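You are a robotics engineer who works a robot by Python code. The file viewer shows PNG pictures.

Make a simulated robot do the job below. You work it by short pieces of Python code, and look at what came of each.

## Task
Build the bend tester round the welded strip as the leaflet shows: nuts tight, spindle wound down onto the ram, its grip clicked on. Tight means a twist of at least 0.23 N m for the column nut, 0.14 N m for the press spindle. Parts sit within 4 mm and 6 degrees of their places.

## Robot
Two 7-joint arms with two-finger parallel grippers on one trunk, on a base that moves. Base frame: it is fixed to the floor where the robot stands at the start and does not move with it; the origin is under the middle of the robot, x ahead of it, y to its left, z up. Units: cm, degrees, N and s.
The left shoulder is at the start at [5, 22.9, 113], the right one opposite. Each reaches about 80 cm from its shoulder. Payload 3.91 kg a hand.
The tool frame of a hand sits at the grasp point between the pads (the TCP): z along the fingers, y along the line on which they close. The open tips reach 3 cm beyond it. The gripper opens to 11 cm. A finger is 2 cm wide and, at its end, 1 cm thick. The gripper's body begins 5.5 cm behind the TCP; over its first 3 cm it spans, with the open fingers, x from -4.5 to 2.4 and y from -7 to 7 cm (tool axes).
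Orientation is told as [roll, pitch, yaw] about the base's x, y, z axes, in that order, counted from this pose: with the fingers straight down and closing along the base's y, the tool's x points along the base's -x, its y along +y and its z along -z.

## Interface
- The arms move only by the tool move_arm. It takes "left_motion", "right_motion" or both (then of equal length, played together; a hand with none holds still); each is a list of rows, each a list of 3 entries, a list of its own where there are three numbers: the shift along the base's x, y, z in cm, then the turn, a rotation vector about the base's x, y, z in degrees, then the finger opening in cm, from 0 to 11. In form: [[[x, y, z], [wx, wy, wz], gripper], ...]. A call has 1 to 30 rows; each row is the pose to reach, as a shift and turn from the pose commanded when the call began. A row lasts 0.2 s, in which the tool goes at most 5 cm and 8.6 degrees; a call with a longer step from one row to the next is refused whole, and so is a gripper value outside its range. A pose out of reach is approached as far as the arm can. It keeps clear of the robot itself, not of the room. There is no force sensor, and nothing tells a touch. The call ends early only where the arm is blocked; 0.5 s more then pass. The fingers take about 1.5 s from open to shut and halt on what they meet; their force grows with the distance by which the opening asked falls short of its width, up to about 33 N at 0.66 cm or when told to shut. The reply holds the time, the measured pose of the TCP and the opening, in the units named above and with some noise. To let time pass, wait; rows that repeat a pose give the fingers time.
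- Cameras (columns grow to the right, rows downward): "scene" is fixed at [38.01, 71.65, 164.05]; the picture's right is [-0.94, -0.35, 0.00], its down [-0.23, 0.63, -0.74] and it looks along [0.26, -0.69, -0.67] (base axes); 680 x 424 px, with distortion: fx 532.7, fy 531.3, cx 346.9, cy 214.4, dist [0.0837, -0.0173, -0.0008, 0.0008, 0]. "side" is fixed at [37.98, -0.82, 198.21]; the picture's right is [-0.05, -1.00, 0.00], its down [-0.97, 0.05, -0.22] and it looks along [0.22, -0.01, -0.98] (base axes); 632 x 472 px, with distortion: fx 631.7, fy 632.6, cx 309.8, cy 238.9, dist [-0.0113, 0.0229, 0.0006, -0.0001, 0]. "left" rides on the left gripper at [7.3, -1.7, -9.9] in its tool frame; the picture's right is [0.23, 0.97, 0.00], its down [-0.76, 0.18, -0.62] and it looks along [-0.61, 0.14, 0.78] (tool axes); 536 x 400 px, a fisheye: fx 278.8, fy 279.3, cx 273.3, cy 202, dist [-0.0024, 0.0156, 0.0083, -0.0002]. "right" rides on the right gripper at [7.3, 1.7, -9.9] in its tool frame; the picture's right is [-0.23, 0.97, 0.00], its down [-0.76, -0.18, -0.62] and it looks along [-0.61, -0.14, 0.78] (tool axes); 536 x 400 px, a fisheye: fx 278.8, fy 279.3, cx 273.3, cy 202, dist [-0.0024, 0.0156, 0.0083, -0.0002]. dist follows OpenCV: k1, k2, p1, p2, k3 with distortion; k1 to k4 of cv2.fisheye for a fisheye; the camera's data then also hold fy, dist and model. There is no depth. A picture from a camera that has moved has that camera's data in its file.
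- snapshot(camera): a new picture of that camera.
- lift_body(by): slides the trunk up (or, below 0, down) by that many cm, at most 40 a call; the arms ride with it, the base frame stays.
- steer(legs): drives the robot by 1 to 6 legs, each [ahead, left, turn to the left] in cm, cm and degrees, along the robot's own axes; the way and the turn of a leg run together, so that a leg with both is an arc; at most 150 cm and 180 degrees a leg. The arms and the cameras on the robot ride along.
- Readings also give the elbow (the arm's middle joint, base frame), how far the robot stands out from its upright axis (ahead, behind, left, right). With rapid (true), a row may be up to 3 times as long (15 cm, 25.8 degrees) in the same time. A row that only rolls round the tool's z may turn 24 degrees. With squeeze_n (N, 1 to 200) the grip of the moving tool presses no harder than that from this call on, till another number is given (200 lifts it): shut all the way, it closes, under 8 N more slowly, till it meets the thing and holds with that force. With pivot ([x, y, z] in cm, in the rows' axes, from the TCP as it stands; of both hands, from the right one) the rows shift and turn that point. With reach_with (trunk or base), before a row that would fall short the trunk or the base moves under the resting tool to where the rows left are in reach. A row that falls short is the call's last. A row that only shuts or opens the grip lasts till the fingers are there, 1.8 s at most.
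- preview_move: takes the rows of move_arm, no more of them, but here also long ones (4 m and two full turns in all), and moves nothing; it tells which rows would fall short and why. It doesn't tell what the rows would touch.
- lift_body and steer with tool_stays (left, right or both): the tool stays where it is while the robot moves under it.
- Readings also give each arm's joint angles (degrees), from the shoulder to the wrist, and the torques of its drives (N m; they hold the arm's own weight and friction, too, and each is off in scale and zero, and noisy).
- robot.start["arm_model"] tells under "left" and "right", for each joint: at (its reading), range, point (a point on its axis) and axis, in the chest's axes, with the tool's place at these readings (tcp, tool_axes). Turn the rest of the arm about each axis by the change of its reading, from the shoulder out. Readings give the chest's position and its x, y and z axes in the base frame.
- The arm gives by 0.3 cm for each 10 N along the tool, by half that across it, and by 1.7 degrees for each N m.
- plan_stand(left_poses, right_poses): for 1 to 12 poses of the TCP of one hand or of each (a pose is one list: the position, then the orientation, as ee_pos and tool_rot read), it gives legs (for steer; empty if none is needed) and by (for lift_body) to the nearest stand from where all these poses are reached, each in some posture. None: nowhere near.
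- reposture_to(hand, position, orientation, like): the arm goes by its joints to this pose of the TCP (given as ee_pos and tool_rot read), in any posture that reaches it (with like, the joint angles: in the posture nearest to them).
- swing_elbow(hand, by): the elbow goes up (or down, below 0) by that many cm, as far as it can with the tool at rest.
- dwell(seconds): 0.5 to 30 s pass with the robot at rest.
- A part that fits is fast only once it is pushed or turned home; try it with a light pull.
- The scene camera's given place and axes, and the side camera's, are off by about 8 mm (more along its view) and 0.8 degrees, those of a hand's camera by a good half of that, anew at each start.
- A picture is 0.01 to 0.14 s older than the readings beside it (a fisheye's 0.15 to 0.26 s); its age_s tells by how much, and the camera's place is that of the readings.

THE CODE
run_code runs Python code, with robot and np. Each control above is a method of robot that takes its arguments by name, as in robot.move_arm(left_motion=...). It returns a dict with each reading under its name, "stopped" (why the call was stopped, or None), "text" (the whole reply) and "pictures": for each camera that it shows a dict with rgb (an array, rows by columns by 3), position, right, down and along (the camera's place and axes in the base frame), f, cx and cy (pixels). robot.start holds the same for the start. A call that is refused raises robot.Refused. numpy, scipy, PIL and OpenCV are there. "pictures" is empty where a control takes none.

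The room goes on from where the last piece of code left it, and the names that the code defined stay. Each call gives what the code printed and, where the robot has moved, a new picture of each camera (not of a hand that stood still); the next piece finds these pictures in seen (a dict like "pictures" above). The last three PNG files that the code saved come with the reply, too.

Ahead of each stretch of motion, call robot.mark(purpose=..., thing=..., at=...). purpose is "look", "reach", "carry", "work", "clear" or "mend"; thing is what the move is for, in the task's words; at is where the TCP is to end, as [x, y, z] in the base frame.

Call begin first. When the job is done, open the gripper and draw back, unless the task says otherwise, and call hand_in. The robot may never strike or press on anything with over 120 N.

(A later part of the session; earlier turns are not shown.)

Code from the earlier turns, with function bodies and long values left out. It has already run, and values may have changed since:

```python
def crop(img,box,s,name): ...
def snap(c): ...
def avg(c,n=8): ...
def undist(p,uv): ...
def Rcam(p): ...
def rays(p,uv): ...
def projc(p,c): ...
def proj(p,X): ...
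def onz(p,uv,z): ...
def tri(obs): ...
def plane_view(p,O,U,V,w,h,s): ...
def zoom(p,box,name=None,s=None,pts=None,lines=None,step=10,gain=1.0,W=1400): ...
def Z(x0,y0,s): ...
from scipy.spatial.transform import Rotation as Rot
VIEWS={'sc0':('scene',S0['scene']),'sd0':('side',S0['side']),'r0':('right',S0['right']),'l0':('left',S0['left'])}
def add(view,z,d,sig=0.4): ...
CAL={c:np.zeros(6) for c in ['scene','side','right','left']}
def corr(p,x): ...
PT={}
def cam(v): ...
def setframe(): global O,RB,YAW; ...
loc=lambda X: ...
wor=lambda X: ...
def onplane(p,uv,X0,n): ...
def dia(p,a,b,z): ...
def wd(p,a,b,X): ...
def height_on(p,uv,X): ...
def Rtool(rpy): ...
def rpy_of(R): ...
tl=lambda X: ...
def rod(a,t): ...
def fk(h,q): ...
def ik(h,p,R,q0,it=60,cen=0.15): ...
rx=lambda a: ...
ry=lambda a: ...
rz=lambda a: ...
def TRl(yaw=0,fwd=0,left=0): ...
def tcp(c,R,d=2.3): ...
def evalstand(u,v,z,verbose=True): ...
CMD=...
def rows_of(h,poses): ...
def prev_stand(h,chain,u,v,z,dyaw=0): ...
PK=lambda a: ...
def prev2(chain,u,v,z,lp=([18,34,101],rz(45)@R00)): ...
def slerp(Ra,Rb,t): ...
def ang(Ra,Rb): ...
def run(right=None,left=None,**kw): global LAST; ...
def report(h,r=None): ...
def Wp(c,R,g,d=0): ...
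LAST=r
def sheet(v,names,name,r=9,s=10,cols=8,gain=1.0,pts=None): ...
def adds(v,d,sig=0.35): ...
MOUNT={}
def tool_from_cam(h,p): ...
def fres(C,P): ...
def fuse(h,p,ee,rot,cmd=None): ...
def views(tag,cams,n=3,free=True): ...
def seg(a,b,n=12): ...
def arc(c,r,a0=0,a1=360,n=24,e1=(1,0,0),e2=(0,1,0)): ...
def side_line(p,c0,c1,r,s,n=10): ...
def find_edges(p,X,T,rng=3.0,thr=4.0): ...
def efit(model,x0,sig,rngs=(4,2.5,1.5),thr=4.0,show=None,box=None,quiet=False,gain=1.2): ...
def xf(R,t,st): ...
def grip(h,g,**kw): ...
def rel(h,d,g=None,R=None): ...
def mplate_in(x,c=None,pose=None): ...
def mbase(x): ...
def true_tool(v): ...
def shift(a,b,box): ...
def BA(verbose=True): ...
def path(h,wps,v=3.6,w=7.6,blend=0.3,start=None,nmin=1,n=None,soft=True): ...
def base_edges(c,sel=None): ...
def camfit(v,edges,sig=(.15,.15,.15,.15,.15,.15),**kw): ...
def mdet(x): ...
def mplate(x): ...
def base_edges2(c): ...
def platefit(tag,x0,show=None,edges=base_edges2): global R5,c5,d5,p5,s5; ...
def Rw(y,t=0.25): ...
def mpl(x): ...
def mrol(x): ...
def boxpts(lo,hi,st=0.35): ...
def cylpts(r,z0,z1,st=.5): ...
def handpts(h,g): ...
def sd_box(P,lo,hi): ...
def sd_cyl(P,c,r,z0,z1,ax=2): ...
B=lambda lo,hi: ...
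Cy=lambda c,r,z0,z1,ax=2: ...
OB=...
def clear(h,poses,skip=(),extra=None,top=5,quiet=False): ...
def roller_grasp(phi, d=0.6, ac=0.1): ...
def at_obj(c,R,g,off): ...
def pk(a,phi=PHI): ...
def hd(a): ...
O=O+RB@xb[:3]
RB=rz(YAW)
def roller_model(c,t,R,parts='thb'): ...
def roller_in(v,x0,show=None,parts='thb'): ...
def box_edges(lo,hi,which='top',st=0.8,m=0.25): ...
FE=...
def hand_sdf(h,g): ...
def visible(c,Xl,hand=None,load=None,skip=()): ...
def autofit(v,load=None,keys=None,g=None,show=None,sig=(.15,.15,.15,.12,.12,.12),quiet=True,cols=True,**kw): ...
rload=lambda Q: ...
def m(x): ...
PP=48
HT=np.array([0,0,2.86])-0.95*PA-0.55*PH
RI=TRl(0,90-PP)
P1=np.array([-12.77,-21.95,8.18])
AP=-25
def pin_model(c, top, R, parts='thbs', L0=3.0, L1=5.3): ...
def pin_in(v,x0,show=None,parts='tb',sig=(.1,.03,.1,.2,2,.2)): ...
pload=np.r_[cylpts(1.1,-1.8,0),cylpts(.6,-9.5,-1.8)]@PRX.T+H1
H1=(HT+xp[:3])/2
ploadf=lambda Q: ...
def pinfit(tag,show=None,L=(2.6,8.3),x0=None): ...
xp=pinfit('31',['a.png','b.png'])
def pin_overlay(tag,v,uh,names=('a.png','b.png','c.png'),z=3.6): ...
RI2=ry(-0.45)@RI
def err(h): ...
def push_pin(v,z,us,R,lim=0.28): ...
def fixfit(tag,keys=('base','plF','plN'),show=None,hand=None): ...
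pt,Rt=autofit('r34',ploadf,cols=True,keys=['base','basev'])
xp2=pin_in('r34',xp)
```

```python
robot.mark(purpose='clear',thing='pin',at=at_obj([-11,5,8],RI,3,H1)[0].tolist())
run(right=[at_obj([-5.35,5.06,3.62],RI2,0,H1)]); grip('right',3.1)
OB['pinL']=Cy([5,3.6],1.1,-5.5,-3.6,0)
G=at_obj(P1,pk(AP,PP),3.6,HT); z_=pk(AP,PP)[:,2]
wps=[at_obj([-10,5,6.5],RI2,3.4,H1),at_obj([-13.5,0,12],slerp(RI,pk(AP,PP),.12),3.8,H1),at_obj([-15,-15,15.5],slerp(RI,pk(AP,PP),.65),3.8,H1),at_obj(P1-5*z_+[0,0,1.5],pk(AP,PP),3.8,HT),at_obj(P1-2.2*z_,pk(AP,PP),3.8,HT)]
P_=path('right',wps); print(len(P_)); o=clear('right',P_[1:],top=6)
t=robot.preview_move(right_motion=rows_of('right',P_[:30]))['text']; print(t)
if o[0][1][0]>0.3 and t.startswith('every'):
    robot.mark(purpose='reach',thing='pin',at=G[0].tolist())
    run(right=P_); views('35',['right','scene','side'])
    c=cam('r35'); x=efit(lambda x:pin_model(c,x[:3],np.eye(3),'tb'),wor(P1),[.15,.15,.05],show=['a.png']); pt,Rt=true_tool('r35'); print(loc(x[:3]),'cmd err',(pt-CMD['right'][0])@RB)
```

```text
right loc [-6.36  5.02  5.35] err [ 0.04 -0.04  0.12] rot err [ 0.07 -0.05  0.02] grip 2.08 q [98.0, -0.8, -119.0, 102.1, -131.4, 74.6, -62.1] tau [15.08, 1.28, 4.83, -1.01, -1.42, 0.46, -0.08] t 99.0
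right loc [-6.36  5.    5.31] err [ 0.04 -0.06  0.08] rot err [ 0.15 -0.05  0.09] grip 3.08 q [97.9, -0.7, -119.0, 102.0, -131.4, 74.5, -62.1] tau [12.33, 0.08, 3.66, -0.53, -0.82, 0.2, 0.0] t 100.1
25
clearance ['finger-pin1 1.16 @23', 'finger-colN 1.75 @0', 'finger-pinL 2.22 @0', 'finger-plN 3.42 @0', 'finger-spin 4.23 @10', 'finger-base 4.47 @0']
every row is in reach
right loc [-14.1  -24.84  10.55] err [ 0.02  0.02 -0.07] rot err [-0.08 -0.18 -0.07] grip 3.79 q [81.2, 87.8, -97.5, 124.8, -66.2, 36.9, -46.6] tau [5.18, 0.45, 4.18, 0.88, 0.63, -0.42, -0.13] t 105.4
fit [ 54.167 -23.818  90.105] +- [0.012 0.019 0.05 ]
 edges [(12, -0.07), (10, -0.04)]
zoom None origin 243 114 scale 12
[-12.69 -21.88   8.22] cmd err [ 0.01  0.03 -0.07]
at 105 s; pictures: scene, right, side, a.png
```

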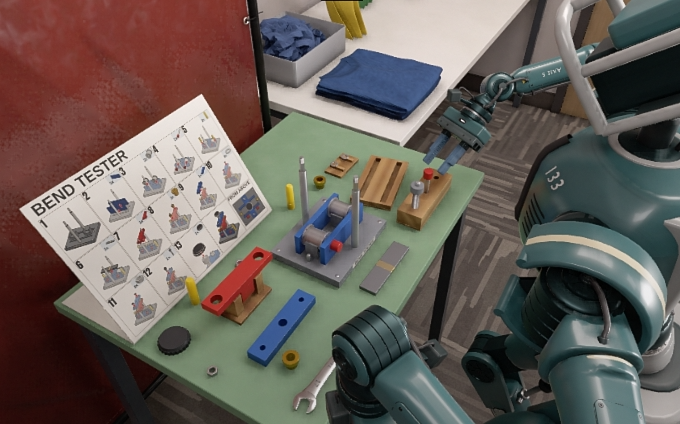

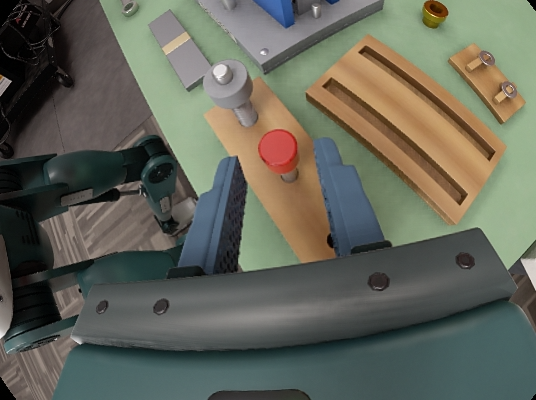

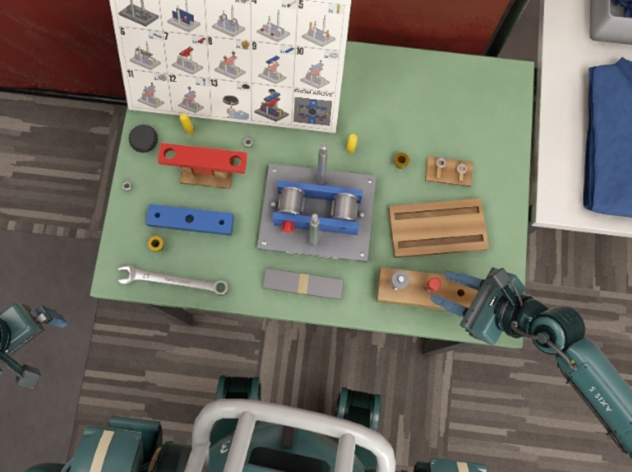

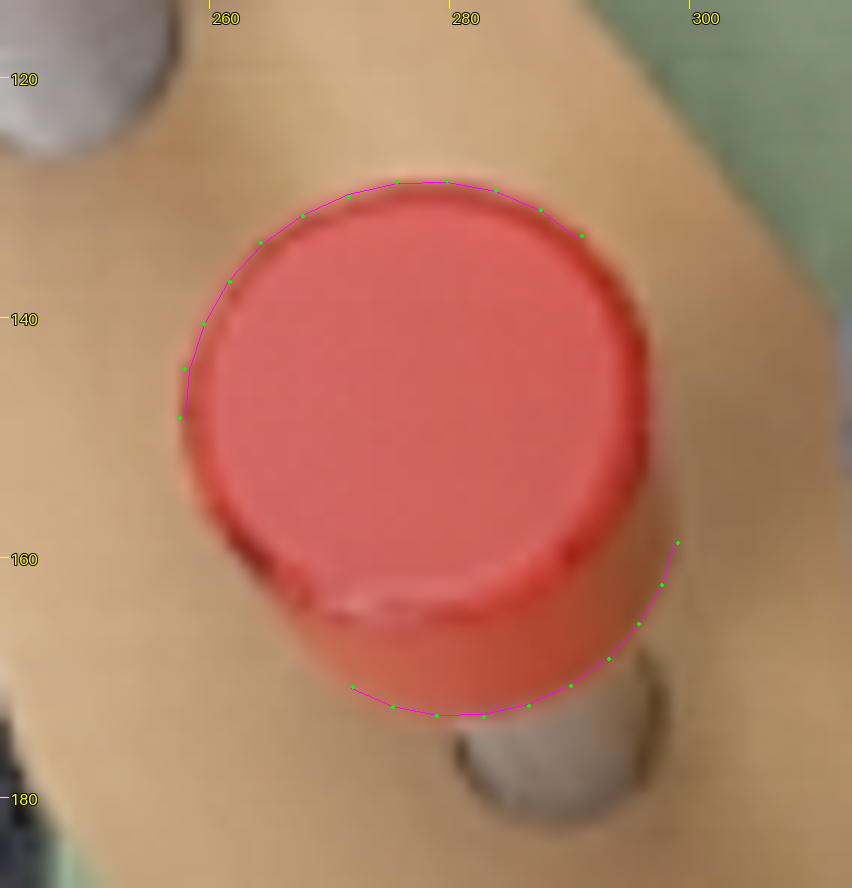

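```python
P1=np.array([-12.72,-21.92,8.24])
run(right=path('right',[at_obj(P1,pk(AP,PP),3.4,HT)],v=1.2))
grip('right',0); OB.pop('pin1',None)
robot.mark(purpose='carry',thing='pin',at=at_obj([-5.5,-5,3.6],RI,0,H1)[0].tolist())
run(right=path('right',[rel('right',[0,0,5.0])],v=2.0,soft=False))
wps=[at_obj(P1+[0,0,11.5],pk(AP,PP),0,H1),at_obj([-15.5,-12,19],slerp(pk(AP,PP),RI,.5),0,H1),at_obj([-16.3,-5.5,9],slerp(pk(AP,PP),RI,.95),0,H1),at_obj([-15.6,-4.95,4.2],RI2,0,H1),at_obj([-14.1,-4.95,3.6],RI2,0,H1)]
P_=path('right',wps,v=3.0,w=7); print(len(P_)); o=clear('right',[(p,R,2.2) for p,R,g in P_],extra=pload,top=4)
t=robot.preview_move(right_motion=rows_of('right',P_[:30]))['text']; print(t)
if t.startswith('every') and o[0][1][0]>0.6:
    run(right=P_); views('36',['right','scene','side'],n=5)
    pt,Rt=autofit('r36',ploadf,cols=True,keys=['base','basev'],quiet=False); xp2=pin_in('r36',xp); print(loc(pt+Rt@xp2[:3]))
    pin_overlay('36',-5.02,-14.15)
```

```text
right loc [-13.53 -23.29   9.13] err [-0.15  0.06 -0.08] rot err [-0.08 -0.18  0.03] grip 3.4 q [79.6, 84.1, -98.4, 123.9, -69.7, 33.8, -43.7] tau [5.83, 0.9, 4.12, 1.09, 0.54, -0.45, -0.1] t 106.7
right loc [-13.53 -23.29   9.13] err [-0.15  0.06 -0.08] rot err [-0.08 -0.18  0.03] grip 2.09 q [79.6, 84.1, -98.4, 123.9, -69.7, 33.8, -43.7] tau [6.2, 1.08, 4.16, 1.22, 0.48, -0.43, -0.05] t 107.5
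right loc [-13.59 -23.35  14.16] err [-0.21 -0.   -0.05] rot err [-0.08 -0.18 -0.07] grip 2.09 q [84.2, 86.1, -92.8, 126.3, -68.0, 41.3, -38.4] tau [6.55, 0.79, 4.69, 0.83, 0.66, -0.6, -0.07] t 108.9
27
clearance ['load-plN 0.82 @26', 'load-rolRn 2.17 @26', 'load-rolR 2.17 @26', 'load-block 2.43 @0']
every row is in reach
right loc [-15.23  -4.87   5.15] err [-0.08  0.08 -0.06] rot err [ 0.15 -0.05  0.19] grip 2.09 q [97.7, 13.5, -123.1, 130.7, -142.0, 86.3, -50.4] tau [11.16, 0.28, 3.63, 0.82, -0.77, 0.34, -0.05] t 114.4
fit [-0.096  0.058 -0.174  0.099 -0.022 -0.231] +- [0.041 0.053 0.035 0.144 0.103 0.06 ]
 edges [(6, 0.08), (13, 0.18), (26, 0.12), (3, 0.0), (3, -0.39), (7, 0.18), (3, -1.04)]
r36 tool loc [-15.4   -5.     5.19] vs cmd [-0.25 -0.05 -0.01] rot [-0.01  0.11  0.19]
fit [ 0.343 -0.004  1.914  0.28  -0.962  0.331] +- [0.037 0.014 0.086 0.208 1.075 0.21 ]
 edges [(12, 0.05), (10, 0.02)]
[-14.36  -5.     3.54]
zoom a.png origin 270 180 scale 22
zoom b.png origin 345 203 scale 18
zoom c.png origin 324 217 scale 18
at 114 s; pictures: scene, right, side, a.png, b.png, c.png
```

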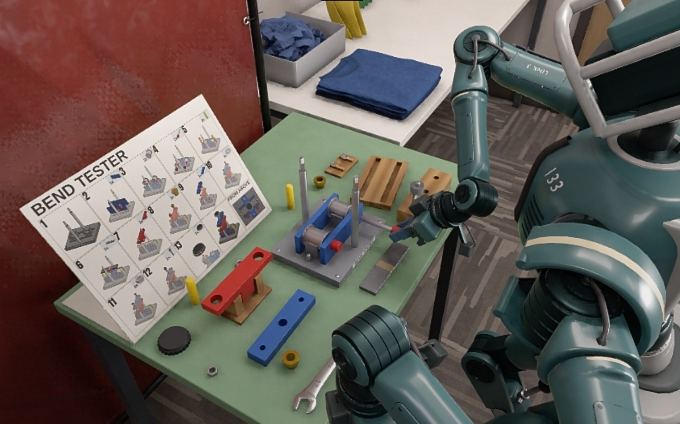

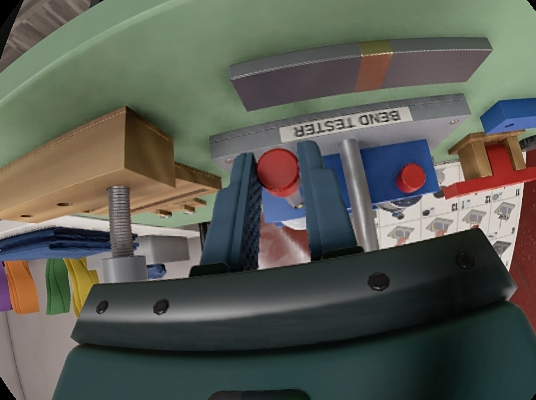

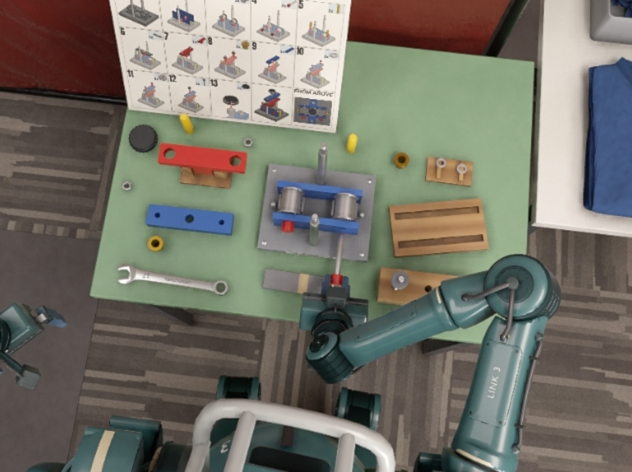

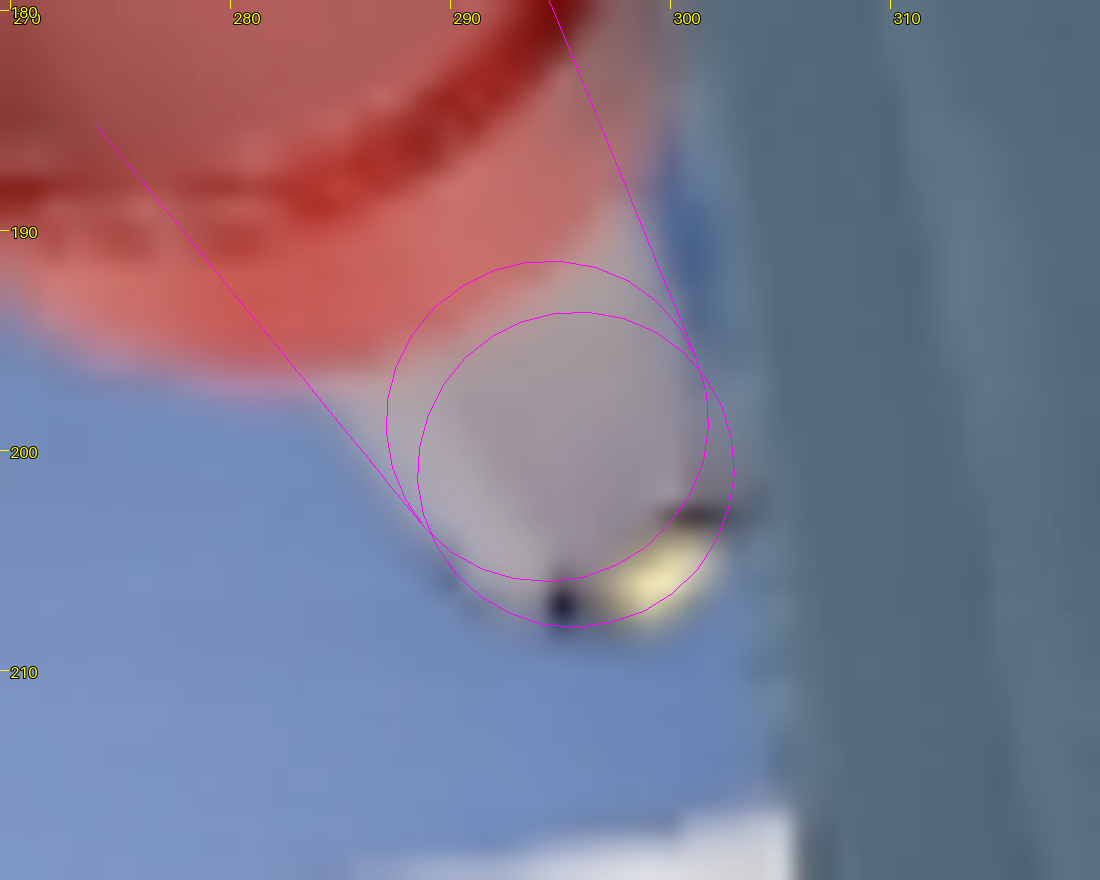

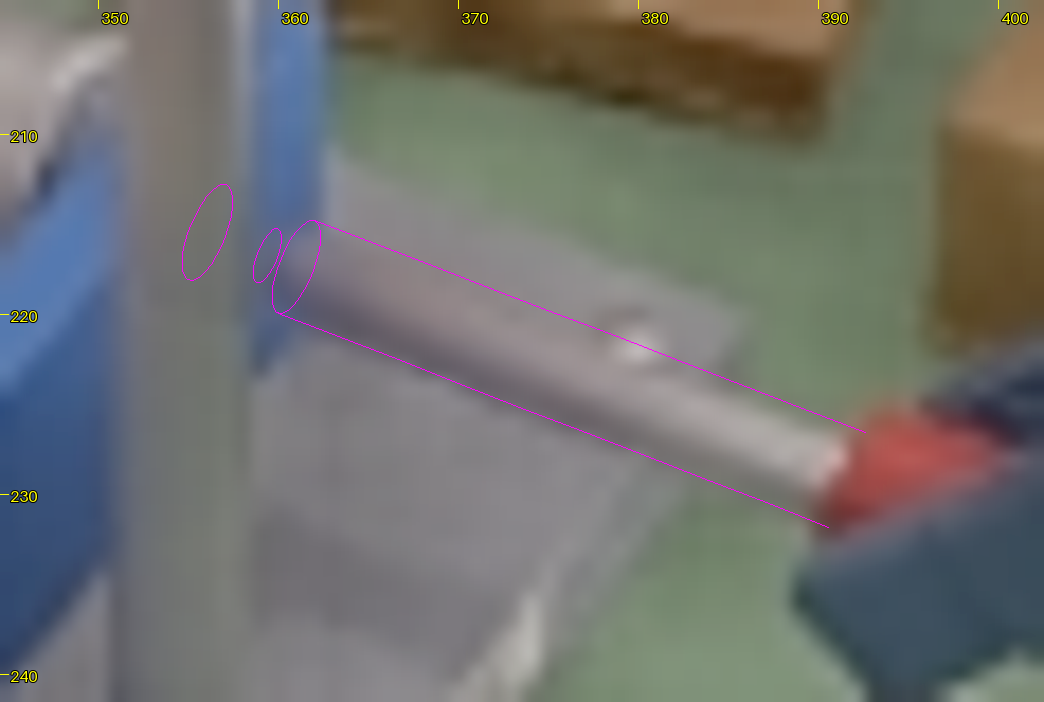

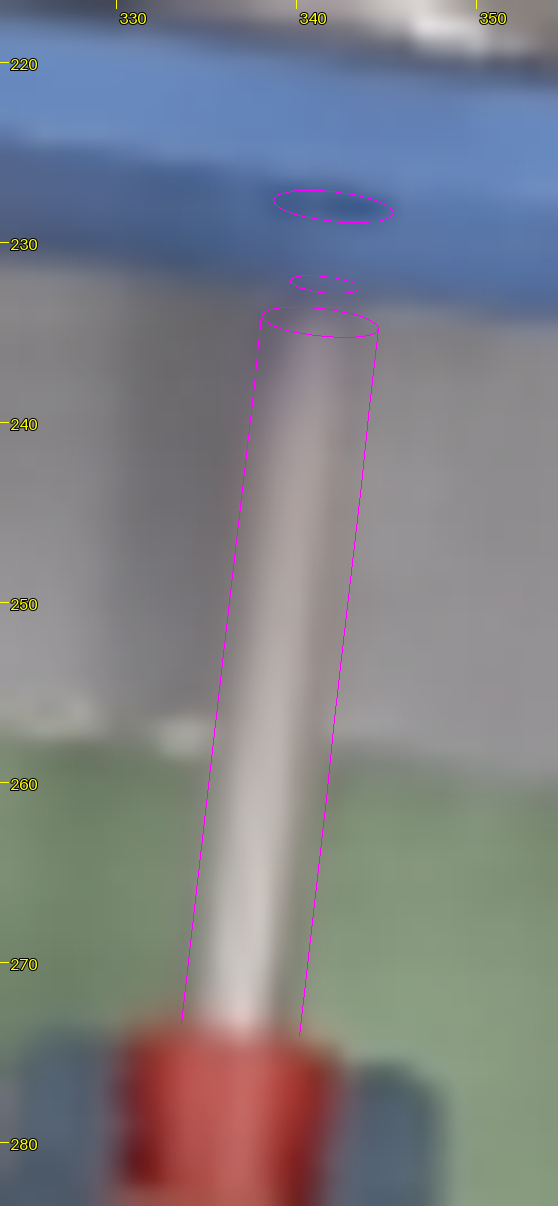

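```python
robot.mark(purpose='work',thing='pin',at=at_obj([-5.5,-5,3.6],RI,0,H1)[0].tolist())
ok=push_pin(-4.97,3.63,[(-12.3,.45),(-11.2,.45),(-7.5,1.0),(-6.3,.45),(-5.5,.45)],RI2,lim=.3)
if ok: run(right=path('right',[at_obj([-4.98,-4.97,3.63],RI2,0,H1)],v=0.25))
views('37',['right','scene','side'],free=False)
pt,Rt=autofit('r37',ploadf,cols=True,keys=['base','basev']); xp2=pin_in('r37',xp); print(loc(pt+Rt@xp2[:3]))
zoom(cam('sd37'),(270,170,370,250),'a.png',s=12,gain=1.3)
```

```text
right loc [-13.29  -4.99   5.14] err [ 0.06 -0.02 -0.1 ] rot err [ 0.22 -0.05  0.16] grip 2.09 q [98.5, 14.8, -123.2, 128.0, -141.7, 83.1, -53.1] tau [11.1, -0.39, 3.31, 0.96, -0.9, 0.38, 0.0] t 116.0
right loc [-12.41  -5.06   5.2 ] err [-0.17 -0.09 -0.04] rot err [0.15 0.25 0.19] grip 2.09 q [98.8, 15.5, -123.2, 126.5, -141.4, 81.3, -54.6] tau [12.97, 0.62, 4.12, -0.14, -1.29, 0.47, -0.08] t 117.3
right loc [-8.81 -5.02  5.26] err [-0.26 -0.05  0.02] rot err [0.15 0.35 0.19] grip 2.09 q [99.5, 16.7, -123.0, 120.3, -140.1, 75.6, -59.8] tau [13.21, 0.56, 3.9, -0.67, -1.54, 0.32, -0.06] t 118.7
right loc [-7.48 -4.97  5.16] err [-0.13 -0.   -0.08] rot err [0.22 0.35 0.16] grip 2.09 q [99.6, 16.9, -123.0, 118.3, -139.8, 73.9, -61.4] tau [13.42, 0.69, 4.07, -0.96, -1.41, 0.28, -0.12] t 119.8
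right loc [-6.64 -5.02  5.18] err [-0.09 -0.05 -0.06] rot err [0.22 0.25 0.16] grip 2.09 q [99.6, 17.1, -123.0, 116.7, -139.7, 72.7, -62.5] tau [13.53, 0.79, 3.97, -0.8, -1.37, 0.31, -0.06] t 120.9
right loc [-6.32 -4.9   5.15] err [-0.29  0.07 -0.09] rot err [0.22 0.35 0.16] grip 2.09 q [99.6, 17.1, -123.0, 116.1, -139.4, 72.2, -63.0] tau [14.1, 0.94, 4.08, -1.84, -1.89, 0.42, -0.07] t 122.2
r37 tool loc [-6.29 -4.97  5.11] vs cmd [-0.26 -0.   -0.12] rot [ 0.14  0.43 -0.2 ]
fit [ 0.349 -0.     1.912  0.273 -2.065  0.324] +- [0.04  0.014 0.091 0.206 1.146 0.207]
 edges [(12, -0.02), (10, -0.01)]
[-5.27 -4.97  3.46]
zoom a.png origin 270 170 scale 12
at 122 s; pictures: scene, right, side, a.png
```

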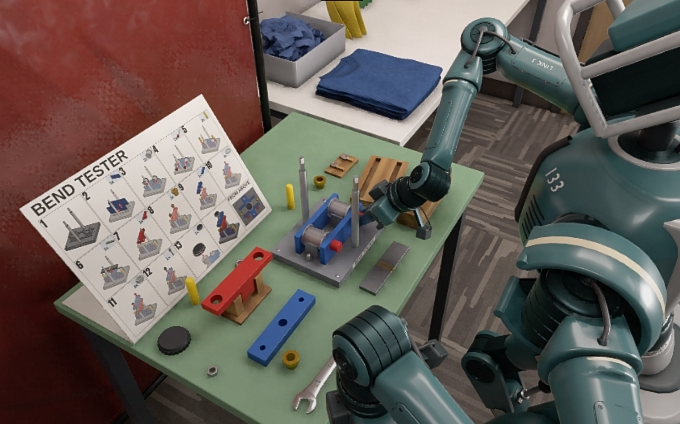

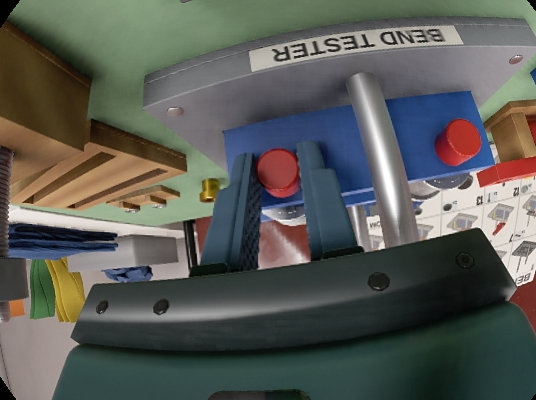

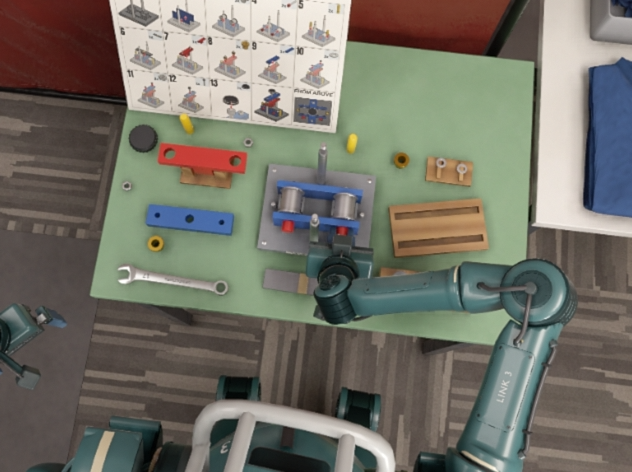

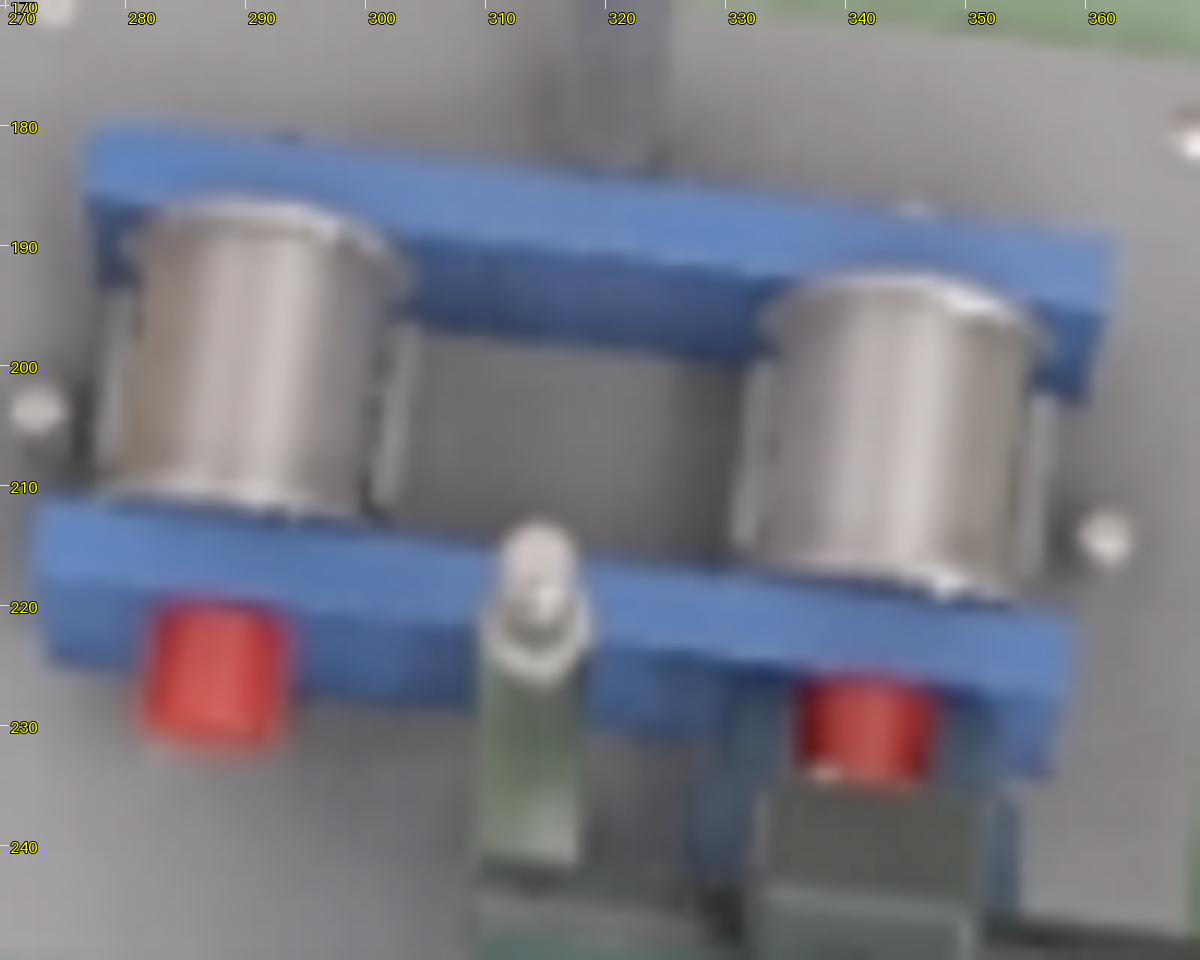

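```python
robot.mark(purpose='clear',thing='pin',at=wor([-8,-9,16]).tolist())
run(right=[at_obj([-5.35,-4.97,3.62],RI2,0,H1)]); grip('right',3.1)
OB['pinR']=Cy([-5,3.6],1.1,-5.5,-3.6,0)
wps=[at_obj([-9.5,-5.5,7],RI2,3.2,H1),Wp([-7,-9,16],TRl(0),3.4)]
P_=path('right',wps); o=clear('right',P_[1:],top=4)
clear('right',[Wp([u,-9,16],TRl(0),3.4) for u in range(-7,2)],top=3)
if o[0][1][0]>0.5:
    run(right=P_)
    before={h:(np.array(LAST[h+'_ee_pos']),Rtool(LAST[h+'_tool_rot'])) for h in CMD}
    for h in CMD: print(h,(before[h][0]-CMD[h][0]),LAST[h+'_tool_rot'])
    robot.mark(purpose='reach',thing='stop post',at=wor([0,-9,16]).tolist())
    LAST=robot.steer(legs=[[7,0,0]]); print(LAST['text'])
```

```text
right loc [-6.33 -4.89  5.14] err [ 0.07  0.08 -0.09] rot err [0.22 0.25 0.16] grip 2.09 q [99.6, 17.1, -122.9, 116.3, -139.5, 72.4, -62.8] tau [12.97, 0.05, 4.09, -0.24, -1.38, 0.48, 0.03] t 122.6
right loc [-6.36 -4.89  5.18] err [ 0.04  0.08 -0.05] rot err [0.15 0.15 0.09] grip 3.09 q [99.6, 17.1, -122.9, 116.3, -139.4, 72.4, -62.9] tau [12.31, -0.01, 3.69, -0.01, -1.05, 0.3, 0.03] t 123.2
clearance ['body-studN 2.13 @4', 'finger-colN 2.16 @0', 'finger-pinR 2.18 @0', 'finger-plN 3.32 @0']
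clearance ['body-studN 4.03 @0', 'body-studF 4.83 @8', 'finger-colN 5.16 @2']
right loc [-6.98 -9.06 15.92] err [ 0.02 -0.06 -0.08] rot err [ 0.3  -0.1  -0.24] grip 3.4 q [109.0, 27.2, -107.2, 98.1, -74.2, 79.6, -112.8] tau [13.08, -0.65, 4.39, -1.1, 0.07, -0.02, -0.04] t 125.5
right [ 0.01 -0.06 -0.08] [0.3, -0.1, -9.9]
left [ 0.03 -0.11 -0.1 ] [-0.2, 0.0, 35.5]
clock: 126.8
left_ee_pos: [53.27, 41.89, 99.92]
left_tool_rot: [-0.2, 0.0, 35.5]
left_grip_width: 11.0
left_joint angles: [95.2, 116.5, -79.1, 136.4, -80.1, 102.2, -114.2]
left_joint torques: [-0.79, -1.33, 4.49, -0.52, 0.14, -0.07, 0.01]
left_elbow: [27.01, 55.26, 111.91]
right_ee_pos: [68.82, -13.27, 97.84]
right_tool_rot: [0.3, -0.1, -9.9]
right_grip_width: 3.4
right_joint angles: [109.0, 27.2, -107.2, 98.2, -74.3, 79.6, -112.7]
right_joint torques: [13.65, -0.06, 4.44, -1.06, 0.12, -0.03, -0.09]
right_elbow: [51.25, -37.3, 121.62]
trunk travel left (down, up): [-34.9, 15.4]
robot x, y, heading: [25.59, 3.2, -9.8]
stands out: [50.0, 29.5, 57.5, 41.9]
chest position: [25.49, 2.94, 112.84]
chest axes: [[0.9861, -0.1659, -0.0003], [0.1659, 0.9861, 0.0], [0.0003, -0.0001, 1.0]]
at 127 s; pictures: scene, right, left, side
```

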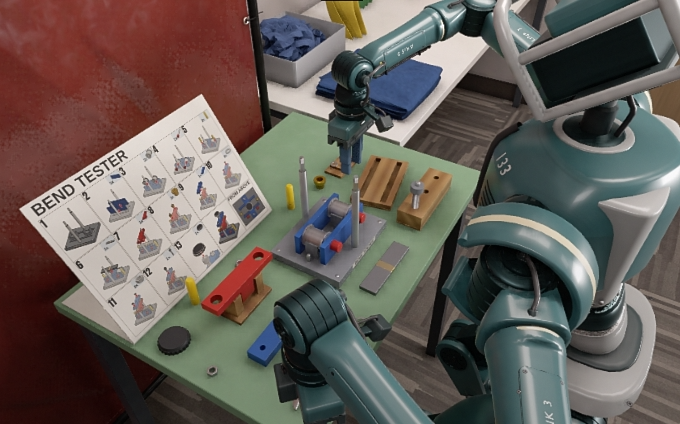

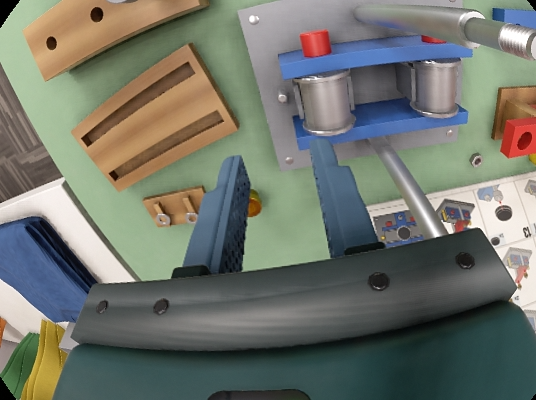

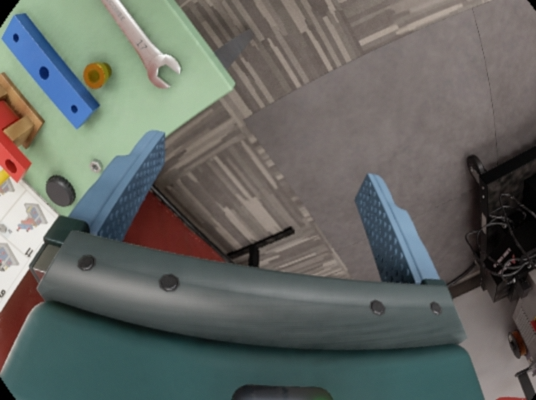

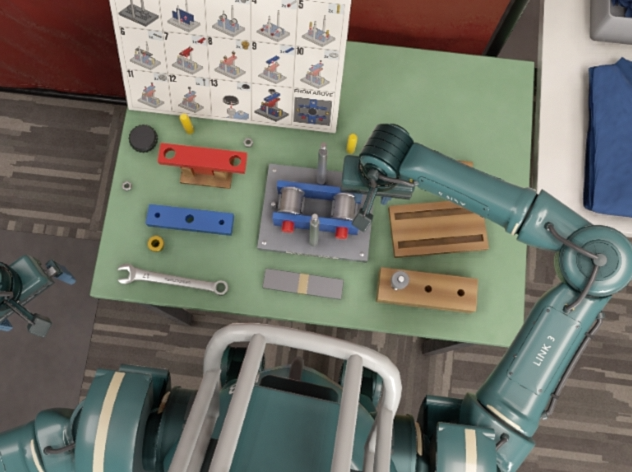

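```python
d=np.mean([np.array(LAST[h+'_ee_pos'])-before[h][0] for h in CMD],0); d[2]=0; print(d)
for h in CMD: CMD[h][0]=CMD[h][0]+d
views('38',['right','left','scene','side'])
FE.pop('holes',None)
COLR=.8
pt,Rt=autofit('r38',None,keys=['base'],cols=False,quiet=False,g=3.4)
for v in('r23','r24','r25','r27','r28'): autofit(v,rload if v!='r25' else None,keys=['base','plF','plN'],cols=False,g=3.8 if v!='r25' else 4.3) if v=='r25' else None
cA,cB,cC,cD=cam('r38'),cam('r23'),cam('r25'),cam('r27')
def m(x):
    M=[]
    for c,u in((cA,x[0:2]),(cB,x[2:4]),(cC,x[2:4]),(cD,x[2:4]),(cA,x[2:4]),(cam('r6'),x[0:2]),(cam('r15'),x[2:4]),(cam('r37'),x[2:4])):
        z0,z1=(6,14) if c is cA else (3,10)
        M+=[(c,)+side_line(c,wor([u[0],u[1],z0]),wor([u[0],u[1],z1]),x[4],s) for s in(-1,1)]
    return M
xc=efit(m,[6.15,0,-6.15,0,.8],[.2,.2,.2,.2,.1])
zoom(cA,(262,80,302,120),'a.png',s=20,gain=1.3,lines=[proj(cA,wor(arc([0,-8.5,1.7],.35,0,359)[0])),proj(cA,wor(arc([0,-8.5,0],.45,0,359)[0]))])
zoom(cC,(325,82,365,126),'b.png',s=20,gain=1.3,lines=[proj(cC,wor(arc([0,8.5,1.7],.35,0,359)[0])),proj(cC,wor(arc([0,8.5,0],.45,0,359)[0]))])
zoom(cam('r11'),(405,85,505,180),'c.png',s=9,gain=1.0)
```

```text
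[ 6.91 -1.08  0.  ]
fit [-0.093 -0.102 -0.032  0.01  -0.039 -0.008] +- [0.05  0.056 0.042 0.11  0.096 0.07 ]
 edges [(22, -0.03), (10, 0.06), (2, -0.25), (20, 0.02)]
r38 tool loc [-0.16 -9.05 15.89] vs cmd [-0.16 -0.14 -0.11] rot [ 0.26 -0.05 -0.19]
r25 tool loc [-0.81  5.47  7.36] vs cmd [-0.81 14.38 -8.64] rot [-12.11 -21.94   2.13]
fit [ 6.228 -0.011 -6.199 -0.007  0.801] +- [0.006 0.007 0.003 0.004 0.002]
 edges [(10, -0.07), (9, -0.02), (10, 0.07), (10, 0.07), (10, -0.19), (10, -0.05), (4, 1.48), (9, 1.1), (10, -0.24), (10, -0.31), (5, 0.38), (10, -0.11), (10, -0.1), (10, -0.06), (7, -0.4), (7, -0.27)]
zoom a.png origin 262 80 scale 20
zoom b.png origin 325 82 scale 20
zoom c.png origin 405 85 scale 9
at 127 s; pictures: a.png, b.png, c.png
```

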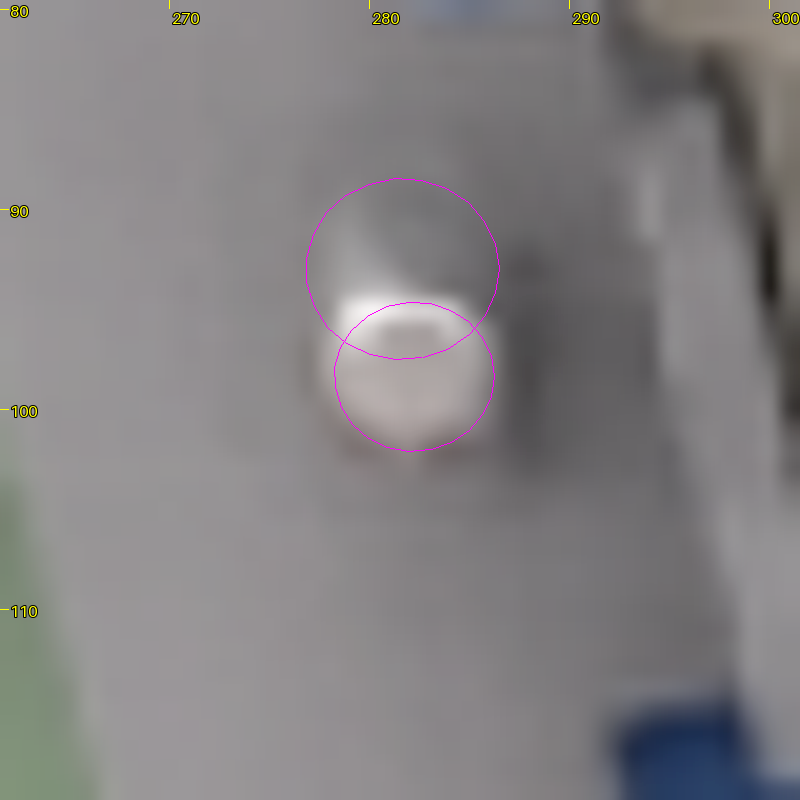

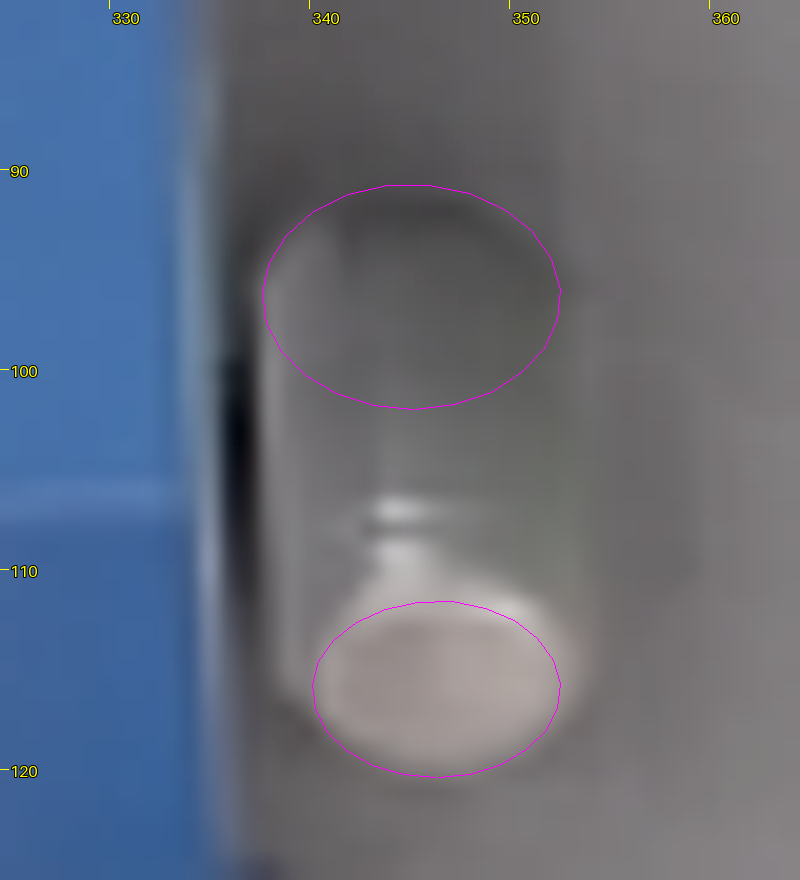

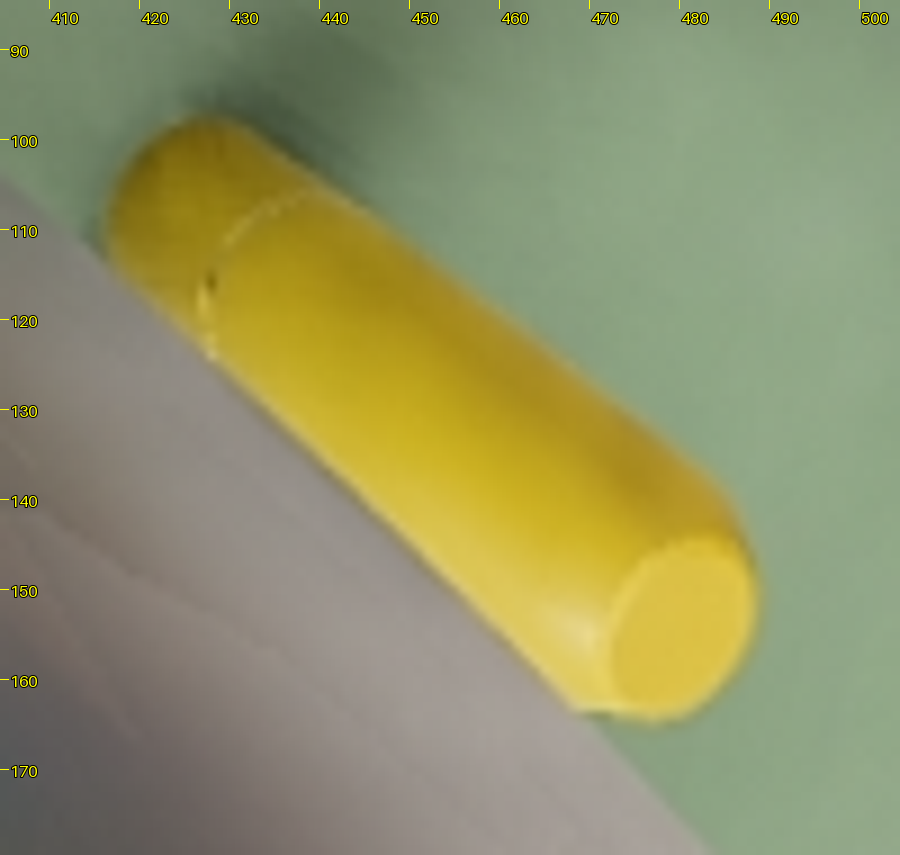

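```python
COLS=[(6.21,-.01),(-6.2,-.01)]
for k,u in(('F',6.2),('N',-6.2)): OB['col'+k]=Cy([u,0],.8,0,15.4); OB['stud'+k]=Cy([u,0],.5,15,18.9)
cs_=[cam('r5'),cam('r6'),cam('r7'),cam('r26')]
def m(x):
    t=wor([x[0],x[1],x[2]]); M=[]
    for c in cs_:
        w=t-c['position']; d=np.degrees(np.arctan2(w[1],w[0]))
        M+=[(c,)+side_line(c,t-[0,0,1],t-[0,0,5.5],x[3],s,8) for s in(-1,1)]+[(c,)+arc(t,x[4],d-70,d+70,8),(c,)+arc(t-[0,0,x[5]],x[3],d+180-50,d+180+50,8)]
    return M
xy=efit(m,np.r_[loc(PT['yelR']),.82,.6,6.8],[.2,.2,.2,.1,.1,.3],show=['a.png'])
YR=xy[:3].copy(); OB['yelR']=Cy(YR[:2],.85,-2,5)
for yaw in(0,10,-10):
    clear('right',[Wp(YR+[0,0,1.2],TRl(yaw),3)],skip=('yelR',),top=3); clear('right',[Wp([0,-8.5,8.0],TRl(yaw),2.5)],top=3)
```

```text
fit [14.021 -5.082  4.75   0.838  0.653  6.694] +- [0.01  0.007 0.02  0.005 0.016 0.031]
 edges [(8, -0.07), (8, -0.28), (8, -0.08), (8, 0.35), (0, None), (8, -0.05), (8, -0.05), (7, 0.16), (8, 0.21), (8, 0.17), (8, 0.06), (8, 0.05), (8, -0.18), (8, -0.3), (8, 0.14), (8, -0.49)]
zoom None origin 371 0 scale 13
clearance ['cam-colF 0.93 @0', 'cam-studF 1.22 @0', 'finger-leaflet 3.92 @0']
clearance ['finger-rolR 0.10 @0', 'finger-rolRf 1.16 @0', 'finger-rolRn 1.16 @0']
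clearance ['cam-colF 2.40 @0', 'cam-studF 2.70 @0', 'body-colF 3.78 @0']
clearance ['finger-rolR 0.02 @0', 'finger-rolRn 0.79 @0', 'finger-plN 1.18 @0']
clearance ['cam-studF -0.35 @0', 'cam-colF -0.22 @0', 'finger-leaflet 3.57 @0']
clearance ['finger-rolR 0.02 @0', 'finger-rolRf 0.79 @0', 'finger-plF 1.18 @0']
at 127 s; pictures: a.png
```

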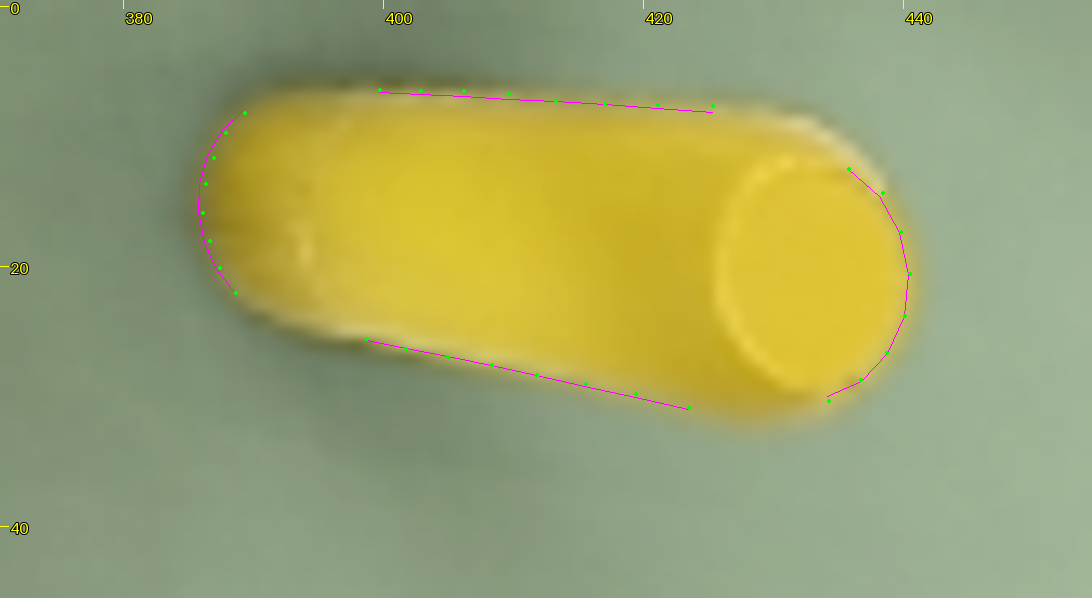

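```python
RY=TRl(-90)
G=Wp(YR+[0,0,.05+2.86-1.7],RY,3.2)
wps=[Wp([8,-8,15.5],TRl(-50),3.4),Wp(YR+[0,0,8.5],RY,3.4),Wp(YR+[0,0,4.0],RY,3.4)]
P_=path('right',wps); o=clear('right',P_,top=4); t=robot.preview_move(right_motion=rows_of('right',wps+[G]))['text']; print(t)
def post_model(c,top,R,parts='tsb'):
    ax=R[:,2]; e1=R[:,0]; e2=R[:,1]; w=top-c['position']; d=np.degrees(np.arctan2(w@e2,w@e1)); M=[]
    if 't' in parts: M+=[(c,)+arc(top,.63,d-60,d+60,10,e1,e2)]
    if 's' in parts: M+=[(c,)+side_line(c,top-2.2*ax,top-6*ax,.84,s,8) for s in(-1,1)]
    if 'b' in parts: M+=[(c,)+arc(top-6.6*ax,.84,d+180-60,d+180+60,10,e1,e2)]
    return M
if o[0][1][0]>0.6 and t.startswith('every'):
    robot.mark(purpose='reach',thing='stop post',at=G[0].tolist())
    run(right=P_); views('39',['right','scene','side'])
    c=cam('r39'); x=efit(lambda x:post_model(c,x[:3],np.eye(3)),wor(YR+[0,0,.05]),[.2,.2,.08],show=['a.png']); pt,Rt=true_tool('r39'); print(loc(x[:3]),'cmd err',(pt-CMD['right'][0])@RB)
```

```text
clearance ['finger-yelR 1.22 @16', 'body-colF 2.73 @14', 'body-studF 3.03 @13', 'finger-leaflet 3.85 @16']
every row is in reach
right loc [13.95 -5.19  8.68] err [-0.07 -0.11 -0.07] rot err [ 0.1  -0.1  -0.04] grip 3.4 q [96.2, 3.3, -113.9, 48.0, -69.3, 77.0, -48.9] tau [17.12, 0.21, 2.66, -1.42, 0.02, -0.09, -0.07] t 130.4
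fit [ 83.333 -11.693  86.738] +- [0.012 0.024 0.051]
 edges [(10, -0.01), (8, 0.09), (8, -0.36), (10, 0.03)]
zoom None origin 249 86 scale 10
[14.03 -5.03  4.85] cmd err [-0.05 -0.09 -0.07]
at 130 s; pictures: scene, right, side, a.png
```

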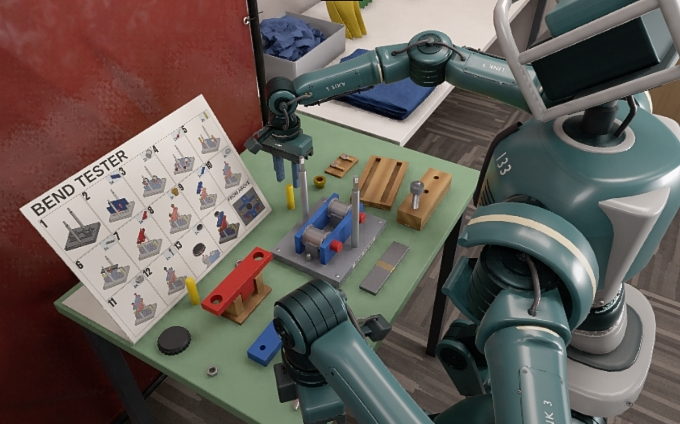

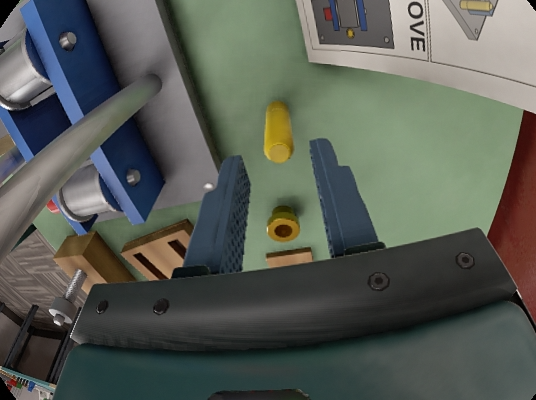

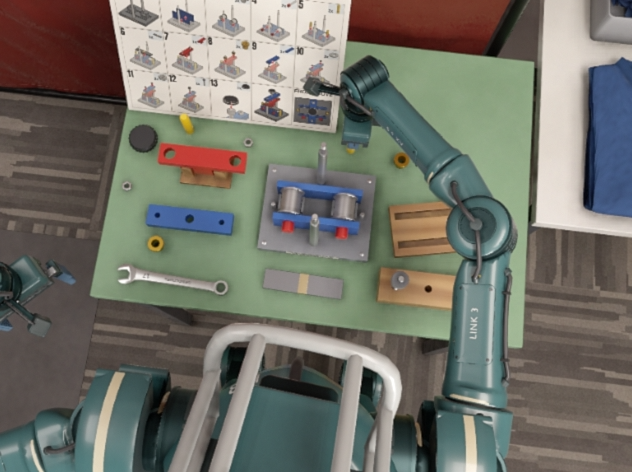

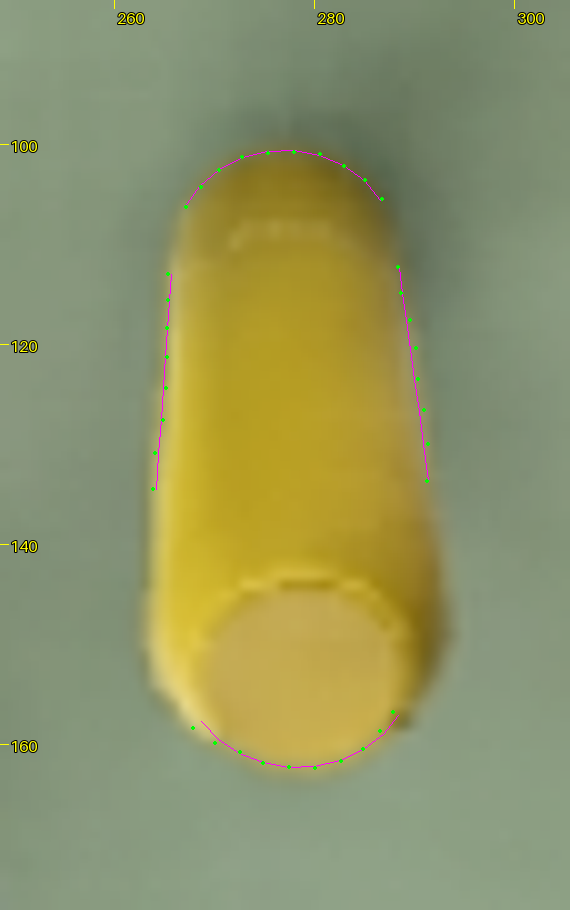

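```python
run(right=path('right',[Wp([14.07,-4.95,6.05],RY,2.8)],v=1.5))
grip('right',0); OB.pop('yelR',None)
robot.mark(purpose='carry',thing='stop post',at=wor([0,-8.5,7.8]).tolist())
yload=cylpts(.85,1.16,7.8)
wps=[Wp([14.0,-5.2,13.5],RY,0),Wp([6,-9.5,14.5],RY,0),Wp([0.05,-8.45,14],RY,0),Wp([0.05,-8.42,10.5],RY,0)]
P_=path('right',wps,v=3); o=clear('right',[(p,R,1.7) for p,R,g in P_[1:]],extra=yload,top=4)
RYX=np.diag([1.,-1,-1])
def post_in(v,x0,show=None,parts='tsb'):
    h=VIEWS[v][0]; c=dict(corr(MOUNT[h],CAL[h]),rgb=VIEWS[v][1]['rgb'])
    return efit(lambda x:post_model(c,x[:3],Rot.from_rotvec(np.radians([x[3],x[4],0])).as_matrix()@RYX,parts),x0,[.1,.03,.08,.3,1],show=show,rngs=(3,2,1.5))
yloadf=lambda Q:sd_cyl(Q,[0,0],.86,1.1,7.8)
if o[0][1][0]>0.25:
    run(right=P_); views('40',['right','scene','side'])
    xy=post_in('r40',[0,0,1.16,0,0],['a.png'],parts='tsb')
    pt,Rt=autofit('r40',yloadf,keys=['base','plF','plN'],quiet=False,show=['b.png'])
    ax=Rt@Rot.from_rotvec(np.radians([xy[3],xy[4],0])).as_matrix()[:,2]; print('top',loc(pt+Rt@xy[:3]),'bottom',loc(pt+Rt@xy[:3]+6.6*ax))
```

```text
right loc [13.99 -4.98  5.93] err [-0.08 -0.03 -0.12] rot err [-0.   -0.1  -0.04] grip 2.82 q [93.3, 2.3, -114.5, 46.1, -70.3, 75.0, -49.5] tau [16.87, -0.43, 2.73, -1.43, 0.09, -0.06, -0.07] t 132.0
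right loc [13.97 -4.98  5.92] err [-0.1  -0.03 -0.13] rot err [-0.   -0.1  -0.04] grip 1.58 q [93.3, 2.3, -114.5, 46.1, -70.3, 75.0, -49.5] tau [17.25, -0.02, 2.68, -1.32, 0.12, -0.06, -0.06] t 132.6
clearance ['load-wall0 0.22 @11', 'load-rolR 0.67 @9', 'load-rolRf 1.53 @9', 'load-plF 1.60 @6']
at 133 s; pictures: scene, right, side
```

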